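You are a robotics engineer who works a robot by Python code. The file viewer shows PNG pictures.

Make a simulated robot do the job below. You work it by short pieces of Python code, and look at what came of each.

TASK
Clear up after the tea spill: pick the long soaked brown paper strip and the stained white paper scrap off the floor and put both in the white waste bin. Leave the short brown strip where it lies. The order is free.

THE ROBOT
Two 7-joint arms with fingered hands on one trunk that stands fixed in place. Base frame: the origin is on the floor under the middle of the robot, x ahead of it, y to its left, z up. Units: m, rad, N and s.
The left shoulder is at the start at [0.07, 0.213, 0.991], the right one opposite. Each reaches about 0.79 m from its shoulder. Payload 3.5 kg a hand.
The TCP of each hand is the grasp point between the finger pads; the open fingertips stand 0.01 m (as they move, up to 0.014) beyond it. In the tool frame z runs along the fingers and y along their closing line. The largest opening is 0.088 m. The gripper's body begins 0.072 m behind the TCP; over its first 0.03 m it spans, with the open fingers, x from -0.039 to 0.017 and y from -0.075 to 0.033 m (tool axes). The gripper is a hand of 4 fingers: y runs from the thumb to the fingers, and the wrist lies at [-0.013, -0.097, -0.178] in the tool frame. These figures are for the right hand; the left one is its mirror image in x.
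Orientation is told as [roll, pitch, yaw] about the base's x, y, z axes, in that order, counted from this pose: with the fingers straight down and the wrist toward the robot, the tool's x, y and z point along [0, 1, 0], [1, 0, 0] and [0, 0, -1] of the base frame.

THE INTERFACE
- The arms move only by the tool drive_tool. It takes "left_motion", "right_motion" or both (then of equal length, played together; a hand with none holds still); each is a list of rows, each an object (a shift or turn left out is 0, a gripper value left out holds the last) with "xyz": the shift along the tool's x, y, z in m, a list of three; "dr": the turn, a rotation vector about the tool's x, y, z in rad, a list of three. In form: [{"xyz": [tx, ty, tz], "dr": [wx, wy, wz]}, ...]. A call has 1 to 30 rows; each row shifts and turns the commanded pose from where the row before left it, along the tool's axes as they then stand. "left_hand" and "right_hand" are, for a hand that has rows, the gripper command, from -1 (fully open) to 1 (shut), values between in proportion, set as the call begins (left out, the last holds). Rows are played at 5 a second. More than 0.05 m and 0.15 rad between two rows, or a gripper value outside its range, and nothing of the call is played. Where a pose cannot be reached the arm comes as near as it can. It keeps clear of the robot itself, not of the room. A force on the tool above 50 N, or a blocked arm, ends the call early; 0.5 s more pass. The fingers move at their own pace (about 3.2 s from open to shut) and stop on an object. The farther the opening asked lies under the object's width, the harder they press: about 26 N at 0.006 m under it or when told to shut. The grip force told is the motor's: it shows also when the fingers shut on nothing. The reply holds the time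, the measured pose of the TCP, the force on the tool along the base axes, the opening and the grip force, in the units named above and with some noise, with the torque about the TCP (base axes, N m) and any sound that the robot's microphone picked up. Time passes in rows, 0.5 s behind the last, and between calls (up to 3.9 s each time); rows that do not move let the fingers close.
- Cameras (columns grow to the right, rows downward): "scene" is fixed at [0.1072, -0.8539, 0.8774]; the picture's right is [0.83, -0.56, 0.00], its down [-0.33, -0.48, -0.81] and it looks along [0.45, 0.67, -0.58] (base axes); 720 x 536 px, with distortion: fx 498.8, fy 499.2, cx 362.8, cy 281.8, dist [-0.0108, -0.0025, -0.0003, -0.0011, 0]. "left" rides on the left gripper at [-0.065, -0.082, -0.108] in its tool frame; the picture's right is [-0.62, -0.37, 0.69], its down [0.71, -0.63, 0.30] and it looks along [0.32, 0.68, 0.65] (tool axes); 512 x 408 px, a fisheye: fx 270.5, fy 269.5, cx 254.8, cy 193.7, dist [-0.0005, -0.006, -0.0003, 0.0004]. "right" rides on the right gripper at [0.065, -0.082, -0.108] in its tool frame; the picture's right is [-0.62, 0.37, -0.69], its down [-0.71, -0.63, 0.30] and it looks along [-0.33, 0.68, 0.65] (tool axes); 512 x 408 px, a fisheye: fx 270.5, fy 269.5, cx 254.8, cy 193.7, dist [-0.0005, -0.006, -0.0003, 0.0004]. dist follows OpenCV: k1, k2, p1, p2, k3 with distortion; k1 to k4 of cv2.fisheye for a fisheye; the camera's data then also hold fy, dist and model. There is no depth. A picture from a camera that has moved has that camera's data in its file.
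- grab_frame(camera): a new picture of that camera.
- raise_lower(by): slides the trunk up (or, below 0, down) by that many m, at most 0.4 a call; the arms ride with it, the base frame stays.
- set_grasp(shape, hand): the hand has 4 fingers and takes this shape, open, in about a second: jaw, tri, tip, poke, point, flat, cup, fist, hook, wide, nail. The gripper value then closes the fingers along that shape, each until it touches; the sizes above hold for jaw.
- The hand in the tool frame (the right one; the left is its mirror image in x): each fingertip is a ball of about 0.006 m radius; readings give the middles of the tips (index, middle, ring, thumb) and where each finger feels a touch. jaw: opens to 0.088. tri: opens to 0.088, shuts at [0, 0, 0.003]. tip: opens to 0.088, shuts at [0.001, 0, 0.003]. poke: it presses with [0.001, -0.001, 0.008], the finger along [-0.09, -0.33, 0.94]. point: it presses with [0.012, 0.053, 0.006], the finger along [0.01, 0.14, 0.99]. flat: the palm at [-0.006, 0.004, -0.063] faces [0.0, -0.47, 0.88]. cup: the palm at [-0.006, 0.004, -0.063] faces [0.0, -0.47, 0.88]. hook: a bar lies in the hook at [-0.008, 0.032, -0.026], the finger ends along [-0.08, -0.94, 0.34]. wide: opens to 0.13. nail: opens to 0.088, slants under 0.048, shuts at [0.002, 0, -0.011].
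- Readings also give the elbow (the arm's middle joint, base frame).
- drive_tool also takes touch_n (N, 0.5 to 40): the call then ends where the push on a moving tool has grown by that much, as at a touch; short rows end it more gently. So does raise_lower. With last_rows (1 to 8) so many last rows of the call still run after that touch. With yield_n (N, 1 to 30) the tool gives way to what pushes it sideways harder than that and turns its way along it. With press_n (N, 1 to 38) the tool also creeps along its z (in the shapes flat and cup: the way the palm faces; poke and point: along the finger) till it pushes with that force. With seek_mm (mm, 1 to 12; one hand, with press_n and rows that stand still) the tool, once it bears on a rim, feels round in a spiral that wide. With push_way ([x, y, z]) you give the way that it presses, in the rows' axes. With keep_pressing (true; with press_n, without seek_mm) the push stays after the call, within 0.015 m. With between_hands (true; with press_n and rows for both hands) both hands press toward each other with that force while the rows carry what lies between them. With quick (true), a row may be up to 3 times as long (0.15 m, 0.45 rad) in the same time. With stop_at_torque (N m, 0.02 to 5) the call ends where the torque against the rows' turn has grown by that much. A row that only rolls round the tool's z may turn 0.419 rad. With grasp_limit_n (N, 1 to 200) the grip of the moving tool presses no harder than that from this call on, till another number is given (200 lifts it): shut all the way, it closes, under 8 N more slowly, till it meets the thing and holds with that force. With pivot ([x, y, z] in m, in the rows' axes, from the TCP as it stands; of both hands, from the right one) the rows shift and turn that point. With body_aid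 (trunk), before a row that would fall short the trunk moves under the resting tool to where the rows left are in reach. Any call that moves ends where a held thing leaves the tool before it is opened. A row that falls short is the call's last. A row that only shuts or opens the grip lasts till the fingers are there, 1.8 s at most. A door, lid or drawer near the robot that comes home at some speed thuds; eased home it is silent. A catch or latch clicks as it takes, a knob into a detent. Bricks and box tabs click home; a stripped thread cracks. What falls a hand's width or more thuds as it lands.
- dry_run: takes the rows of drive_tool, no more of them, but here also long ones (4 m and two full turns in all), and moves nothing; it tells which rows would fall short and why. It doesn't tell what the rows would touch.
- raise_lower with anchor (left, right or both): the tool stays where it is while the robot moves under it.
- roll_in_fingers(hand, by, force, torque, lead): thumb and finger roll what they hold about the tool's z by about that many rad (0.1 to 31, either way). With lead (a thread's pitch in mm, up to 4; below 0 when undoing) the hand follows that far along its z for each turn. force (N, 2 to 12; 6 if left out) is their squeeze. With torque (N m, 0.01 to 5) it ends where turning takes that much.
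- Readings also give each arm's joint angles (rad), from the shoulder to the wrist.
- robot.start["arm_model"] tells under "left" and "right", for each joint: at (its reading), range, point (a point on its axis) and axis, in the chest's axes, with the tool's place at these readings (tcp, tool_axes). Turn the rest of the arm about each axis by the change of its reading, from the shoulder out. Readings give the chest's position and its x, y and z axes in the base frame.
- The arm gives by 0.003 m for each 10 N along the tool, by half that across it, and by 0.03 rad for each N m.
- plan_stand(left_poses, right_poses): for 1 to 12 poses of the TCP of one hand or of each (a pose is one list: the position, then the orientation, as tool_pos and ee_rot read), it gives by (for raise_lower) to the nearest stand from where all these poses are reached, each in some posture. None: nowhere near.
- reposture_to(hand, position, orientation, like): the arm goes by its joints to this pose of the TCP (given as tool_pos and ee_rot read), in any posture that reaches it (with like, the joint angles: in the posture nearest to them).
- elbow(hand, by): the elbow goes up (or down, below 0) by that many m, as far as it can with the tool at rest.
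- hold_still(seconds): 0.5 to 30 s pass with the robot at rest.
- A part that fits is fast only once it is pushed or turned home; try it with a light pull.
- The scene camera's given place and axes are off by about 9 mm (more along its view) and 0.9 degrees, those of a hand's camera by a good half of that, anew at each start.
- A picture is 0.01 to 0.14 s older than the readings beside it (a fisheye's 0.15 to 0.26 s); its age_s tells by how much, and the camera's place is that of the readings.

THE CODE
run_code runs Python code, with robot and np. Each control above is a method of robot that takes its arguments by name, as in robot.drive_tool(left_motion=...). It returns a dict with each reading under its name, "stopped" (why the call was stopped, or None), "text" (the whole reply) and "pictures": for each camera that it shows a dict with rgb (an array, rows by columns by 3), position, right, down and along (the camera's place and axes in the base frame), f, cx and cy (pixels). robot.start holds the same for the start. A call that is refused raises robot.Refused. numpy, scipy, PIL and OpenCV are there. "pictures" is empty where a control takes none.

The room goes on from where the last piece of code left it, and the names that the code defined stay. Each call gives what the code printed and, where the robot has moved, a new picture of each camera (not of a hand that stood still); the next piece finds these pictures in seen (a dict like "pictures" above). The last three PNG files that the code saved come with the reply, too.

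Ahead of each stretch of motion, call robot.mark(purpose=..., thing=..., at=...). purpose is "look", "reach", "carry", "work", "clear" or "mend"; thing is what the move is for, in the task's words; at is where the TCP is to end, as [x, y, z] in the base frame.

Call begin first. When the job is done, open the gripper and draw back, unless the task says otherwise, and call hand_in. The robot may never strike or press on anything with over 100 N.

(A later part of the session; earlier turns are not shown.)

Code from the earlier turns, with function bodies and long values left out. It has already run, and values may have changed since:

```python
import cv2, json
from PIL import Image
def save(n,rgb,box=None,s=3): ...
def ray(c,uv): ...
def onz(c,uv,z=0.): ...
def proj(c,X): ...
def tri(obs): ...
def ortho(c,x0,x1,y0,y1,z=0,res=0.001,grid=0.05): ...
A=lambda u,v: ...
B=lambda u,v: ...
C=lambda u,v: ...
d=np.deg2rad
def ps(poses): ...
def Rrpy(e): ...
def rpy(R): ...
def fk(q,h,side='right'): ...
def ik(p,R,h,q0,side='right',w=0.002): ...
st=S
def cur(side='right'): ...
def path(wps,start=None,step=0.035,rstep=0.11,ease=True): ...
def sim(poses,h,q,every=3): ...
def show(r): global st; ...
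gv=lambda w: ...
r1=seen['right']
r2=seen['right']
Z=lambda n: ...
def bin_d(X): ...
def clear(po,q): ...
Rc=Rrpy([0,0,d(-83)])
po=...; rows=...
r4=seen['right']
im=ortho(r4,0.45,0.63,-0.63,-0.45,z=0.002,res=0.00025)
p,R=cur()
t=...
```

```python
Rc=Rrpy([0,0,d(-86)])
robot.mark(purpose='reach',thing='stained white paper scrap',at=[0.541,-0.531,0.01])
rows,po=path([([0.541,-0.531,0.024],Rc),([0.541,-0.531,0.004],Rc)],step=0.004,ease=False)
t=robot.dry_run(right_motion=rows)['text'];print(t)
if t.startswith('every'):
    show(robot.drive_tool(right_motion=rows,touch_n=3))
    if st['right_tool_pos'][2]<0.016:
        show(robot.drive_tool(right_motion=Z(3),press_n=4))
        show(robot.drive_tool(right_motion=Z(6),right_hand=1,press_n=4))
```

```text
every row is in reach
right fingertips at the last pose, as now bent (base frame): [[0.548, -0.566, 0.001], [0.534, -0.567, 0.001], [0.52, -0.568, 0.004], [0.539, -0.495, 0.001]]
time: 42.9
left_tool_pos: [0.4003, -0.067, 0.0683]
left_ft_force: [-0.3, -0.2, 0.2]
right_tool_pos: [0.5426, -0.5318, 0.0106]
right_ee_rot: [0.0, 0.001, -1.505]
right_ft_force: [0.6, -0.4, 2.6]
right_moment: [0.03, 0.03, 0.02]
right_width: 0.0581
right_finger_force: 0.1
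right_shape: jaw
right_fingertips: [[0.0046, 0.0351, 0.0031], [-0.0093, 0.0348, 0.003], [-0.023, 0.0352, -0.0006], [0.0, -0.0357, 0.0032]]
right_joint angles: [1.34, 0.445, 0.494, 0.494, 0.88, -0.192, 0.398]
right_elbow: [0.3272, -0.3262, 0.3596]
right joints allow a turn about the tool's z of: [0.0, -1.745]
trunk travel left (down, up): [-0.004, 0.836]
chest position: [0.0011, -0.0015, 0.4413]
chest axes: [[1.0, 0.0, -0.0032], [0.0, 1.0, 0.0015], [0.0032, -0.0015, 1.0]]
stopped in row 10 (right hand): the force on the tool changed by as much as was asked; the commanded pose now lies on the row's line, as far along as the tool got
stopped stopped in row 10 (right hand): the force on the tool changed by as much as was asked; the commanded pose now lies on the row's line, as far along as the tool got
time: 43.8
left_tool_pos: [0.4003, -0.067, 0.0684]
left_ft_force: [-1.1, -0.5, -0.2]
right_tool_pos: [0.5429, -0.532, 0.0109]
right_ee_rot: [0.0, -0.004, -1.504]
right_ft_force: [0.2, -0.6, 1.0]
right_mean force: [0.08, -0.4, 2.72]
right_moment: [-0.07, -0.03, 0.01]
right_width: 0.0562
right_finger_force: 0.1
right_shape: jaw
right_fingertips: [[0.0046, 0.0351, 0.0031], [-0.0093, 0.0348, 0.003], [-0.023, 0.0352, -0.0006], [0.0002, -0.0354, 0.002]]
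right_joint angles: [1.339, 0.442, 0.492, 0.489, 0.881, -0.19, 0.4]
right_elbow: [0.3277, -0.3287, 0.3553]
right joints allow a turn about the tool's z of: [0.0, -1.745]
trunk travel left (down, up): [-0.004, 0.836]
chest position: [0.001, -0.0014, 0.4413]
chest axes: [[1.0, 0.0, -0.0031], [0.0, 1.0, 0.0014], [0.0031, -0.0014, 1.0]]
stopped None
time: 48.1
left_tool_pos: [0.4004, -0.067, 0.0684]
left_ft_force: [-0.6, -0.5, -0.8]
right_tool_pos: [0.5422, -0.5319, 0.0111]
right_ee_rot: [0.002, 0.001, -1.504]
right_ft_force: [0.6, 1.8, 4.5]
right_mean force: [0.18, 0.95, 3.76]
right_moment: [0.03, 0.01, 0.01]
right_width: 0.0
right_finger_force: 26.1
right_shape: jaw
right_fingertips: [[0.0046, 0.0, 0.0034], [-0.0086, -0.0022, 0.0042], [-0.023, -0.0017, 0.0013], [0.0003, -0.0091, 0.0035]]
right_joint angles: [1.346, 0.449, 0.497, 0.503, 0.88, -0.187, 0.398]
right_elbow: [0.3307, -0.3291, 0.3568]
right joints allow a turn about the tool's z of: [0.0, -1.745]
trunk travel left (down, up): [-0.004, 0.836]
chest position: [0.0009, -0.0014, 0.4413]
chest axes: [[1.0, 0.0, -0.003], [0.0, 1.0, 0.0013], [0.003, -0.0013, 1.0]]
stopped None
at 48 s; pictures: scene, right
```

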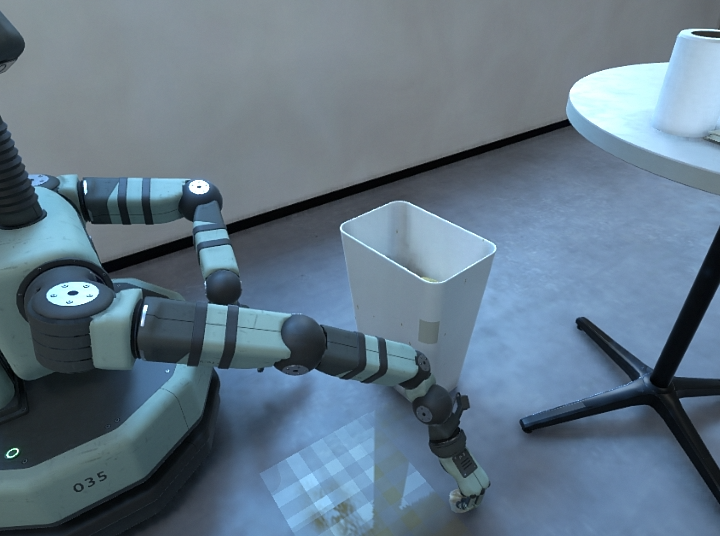

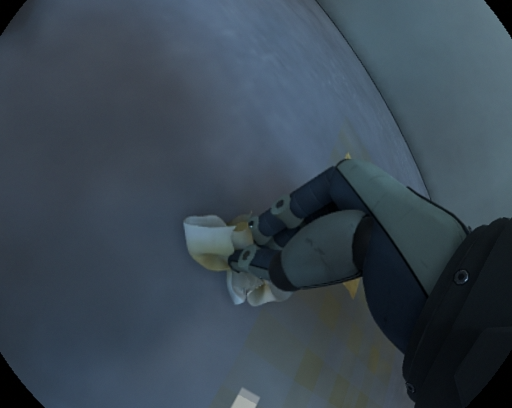

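```python
robot.mark(purpose='carry',thing='stained white paper scrap',at=[0.66,-0.215,0.36])
p,R=cur()
pre=[{'xyz':[0,0,-s],'dr':[0,0,0]} for s in (.005,.008,.012)]
rows,po=path([([0.528,-0.537,0.12],Rrpy([0,d(-1),d(-76)]))],start=(p-R[:,2]*.025,R),step=0.025)
show(robot.drive_tool(right_motion=pre+rows))
```

```text
time: 50.3
left_tool_pos: [0.4003, -0.067, 0.0683]
left_ft_force: [-0.5, 0.0, 0.3]
right_tool_pos: [0.5254, -0.5369, 0.1179]
right_ee_rot: [0.003, -0.022, -1.326]
right_ft_force: [0.3, -0.2, -0.2]
right_moment: [-0.03, -0.02, -0.03]
right_width: 0.0
right_finger_force: 25.8
right_shape: jaw
right_fingertips: [[0.0046, 0.0, 0.0034], [-0.0086, -0.0022, 0.0042], [-0.023, -0.0017, 0.0013], [-0.0004, -0.0076, 0.0031]]
right_joint angles: [1.871, 0.723, 0.456, 1.197, 0.948, 0.133, 0.286]
right_elbow: [0.2973, -0.3964, 0.484]
right joints allow a turn about the tool's z of: [0.524, -2.094]
trunk travel left (down, up): [-0.004, 0.836]
chest position: [0.0011, -0.0017, 0.4413]
chest axes: [[1.0, 0.0, -0.0034], [0.0, 1.0, 0.002], [0.0034, -0.002, 1.0]]
stopped None
at 50 s; pictures: scene, right
```

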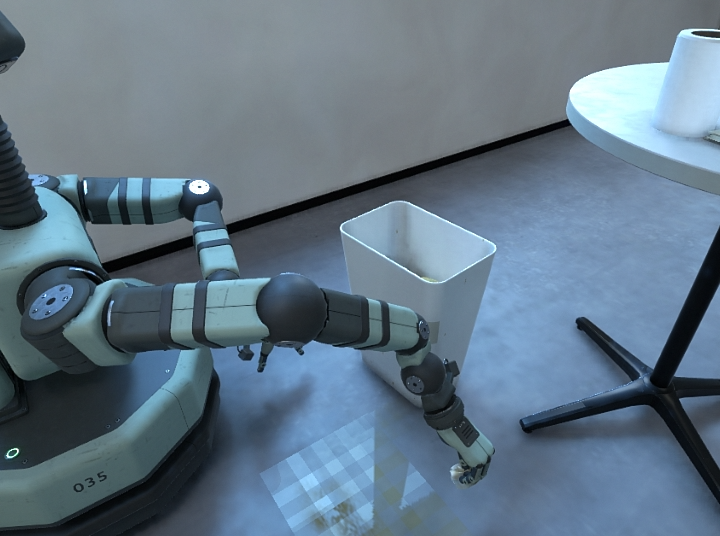

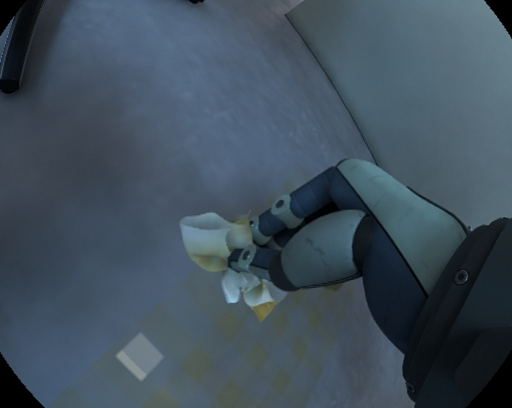

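```python
rows,po=path([([0.512,-0.538,0.25],Rrpy([0,d(-3),d(-62)])),([0.54,-0.46,0.44],Rrpy([0,d(-8),d(-42)])),([0.645,-0.25,0.45],Rrpy([0,d(-12),d(-17)])),([0.66,-0.215,0.36],Rrpy([0,d(-8),d(-12)]))],step=0.032)
t=robot.dry_run(right_motion=rows)['text'];print(len(rows),t)
if t.startswith('every'):
    show(robot.drive_tool(right_motion=rows))
```

```text
24 every row is in reach
right fingertips at the last pose, as now bent (base frame): [[0.663, -0.21, 0.358], [0.659, -0.224, 0.357], [0.656, -0.237, 0.36], [0.654, -0.213, 0.357]]
time: 55.5
left_tool_pos: [0.4003, -0.067, 0.0684]
left_ft_force: [0.0, -0.5, 0.7]
right_tool_pos: [0.6617, -0.2152, 0.3626]
right_ee_rot: [0.004, -0.142, -0.211]
right_ft_force: [0.0, 0.1, 0.0]
right_moment: [0.02, 0.01, -0.05]
right_width: 0.0
right_finger_force: 25.8
right_shape: jaw
right_fingertips: [[0.005, 0.0011, 0.0033], [-0.0086, -0.0022, 0.0042], [-0.023, -0.0017, 0.0013], [-0.0004, -0.0076, 0.0031]]
right_joint angles: [2.318, 0.342, 0.695, 1.381, 0.82, -0.051, -0.321]
right_elbow: [0.2909, -0.291, 0.6175]
right joints allow a turn about the tool's z of: [0.873, -1.571]
trunk travel left (down, up): [-0.004, 0.836]
chest position: [0.0011, -0.0013, 0.4411]
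chest axes: [[1.0, 0.0, -0.0035], [0.0, 1.0, 0.0012], [0.0035, -0.0012, 1.0]]
stopped None
at 56 s; pictures: scene, right
```

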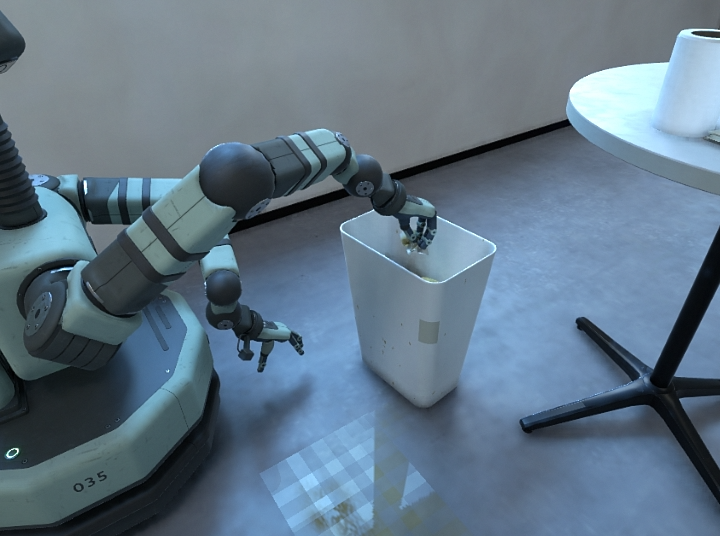

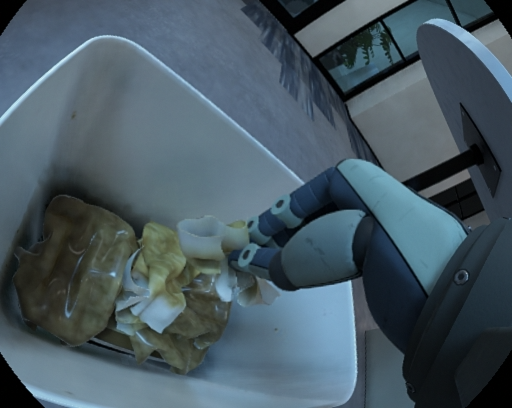

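```python
robot.mark(purpose='clear',thing='stained white paper scrap',at=[0.66,-0.215,0.36])
show(robot.drive_tool(right_motion=Z(2),right_hand=-1))
```

```text
time: 57.0
left_tool_pos: [0.4003, -0.067, 0.0683]
left_ft_force: [0.1, -0.1, -0.9]
right_tool_pos: [0.6616, -0.2154, 0.3631]
right_ee_rot: [0.004, -0.142, -0.211]
right_ft_force: [1.1, -0.3, -0.3]
right_mean force: [0.02, -0.06, -0.16]
right_moment: [0.02, 0.01, -0.03]
right_width: 0.0869
right_finger_force: 0.0
right_shape: jaw
right_fingertips: [[0.0055, 0.0489, 0.0032], [-0.0085, 0.0497, 0.0027], [-0.0228, 0.0494, 0.0003], [-0.0006, -0.0508, 0.0017]]
right_joint angles: [2.32, 0.342, 0.695, 1.381, 0.82, -0.052, -0.323]
right_elbow: [0.2942, -0.2977, 0.6188]
right joints allow a turn about the tool's z of: [0.873, -1.571]
trunk travel left (down, up): [-0.004, 0.836]
chest position: [0.0011, -0.0013, 0.4411]
chest axes: [[1.0, 0.0, -0.0035], [0.0, 1.0, 0.0011], [0.0035, -0.0011, 1.0]]
stopped None
at 57 s; pictures: scene, right
```

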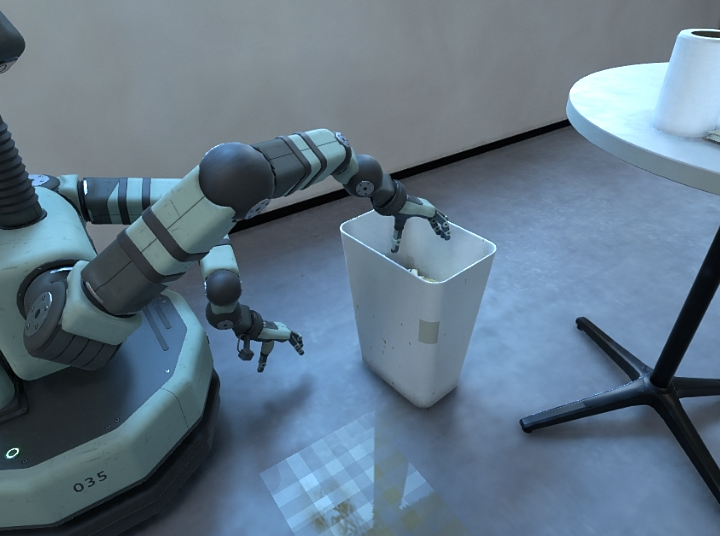

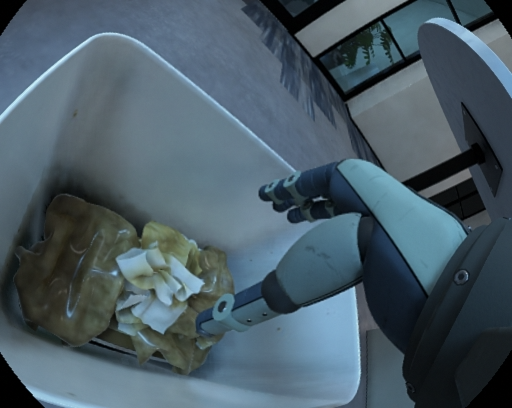

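```python
pe=np.array([0.47,-0.37,0.45]); Re=Rrpy([0,d(-8),d(-40)])
robot.mark(purpose='clear',thing='white waste bin',at=pe.tolist())
rows,po=path([([0.64,-0.23,0.445],Rrpy([0,d(-8),d(-15)])),(pe,Re)],step=0.035)
t=robot.dry_run(right_motion=rows)['text'];print(len(rows),t)
if t.startswith('every'):
    show(robot.drive_tool(right_motion=rows))
    r5=robot.grab_frame(camera='right')['pictures']['right']
    Image.fromarray(np.vstack([ortho(r5,0.28,0.68,-0.85,-0.25),ortho(r1,0.28,0.68,-0.85,-0.25)])).save('a.png')
```

```text
11 every row is in reach
right fingertips at the last pose, as now bent (base frame): [[0.51, -0.397, 0.453], [0.502, -0.409, 0.453], [0.493, -0.419, 0.456], [0.431, -0.337, 0.441]]
time: 59.7
left_tool_pos: [0.4003, -0.0669, 0.0683]
left_ft_force: [0.2, -0.5, 0.9]
right_tool_pos: [0.4695, -0.37, 0.4507]
right_ee_rot: [0.0, -0.132, -0.699]
right_ft_force: [0.0, 1.2, -0.3]
right_moment: [-0.01, -0.01, -0.01]
right_width: 0.0873
right_finger_force: 0.1
right_shape: jaw
right_fingertips: [[0.0055, 0.0485, 0.0024], [-0.0085, 0.0497, 0.0027], [-0.0228, 0.0494, 0.0003], [-0.0006, -0.0508, 0.0017]]
right_joint angles: [2.958, 0.679, 0.529, 1.96, 1.311, -0.091, -0.024]
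right_elbow: [0.1372, -0.3894, 0.6685]
right joints allow a turn about the tool's z of: [3.84, -4.538]
trunk travel left (down, up): [-0.004, 0.836]
chest position: [0.0008, -0.0015, 0.4417]
chest axes: [[1.0, 0.0001, -0.0026], [0.0, 1.0, 0.0016], [0.0026, -0.0016, 1.0]]
stopped None
at 60 s; pictures: scene, right, a.png
```

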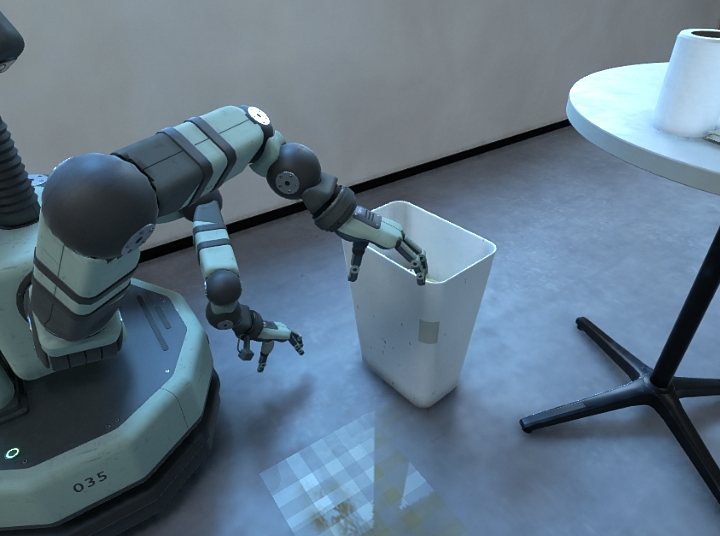

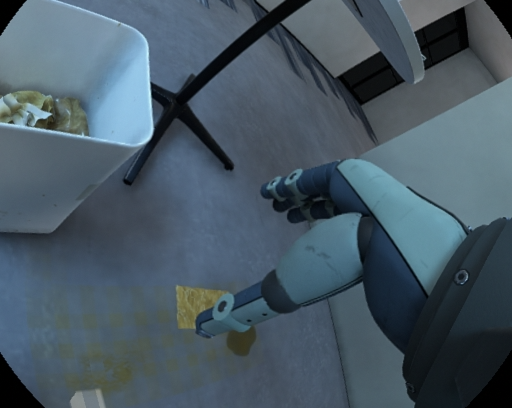

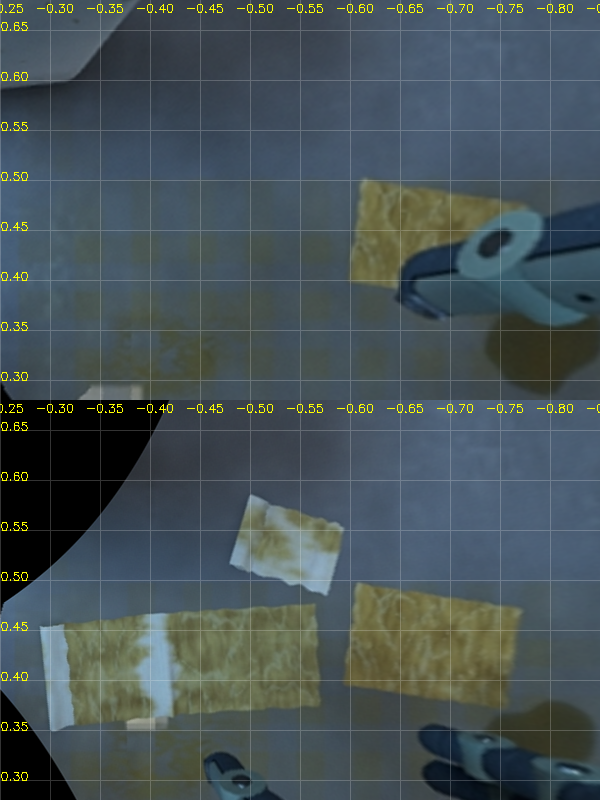

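Request:
hand_in()

```text
Handed in.
```

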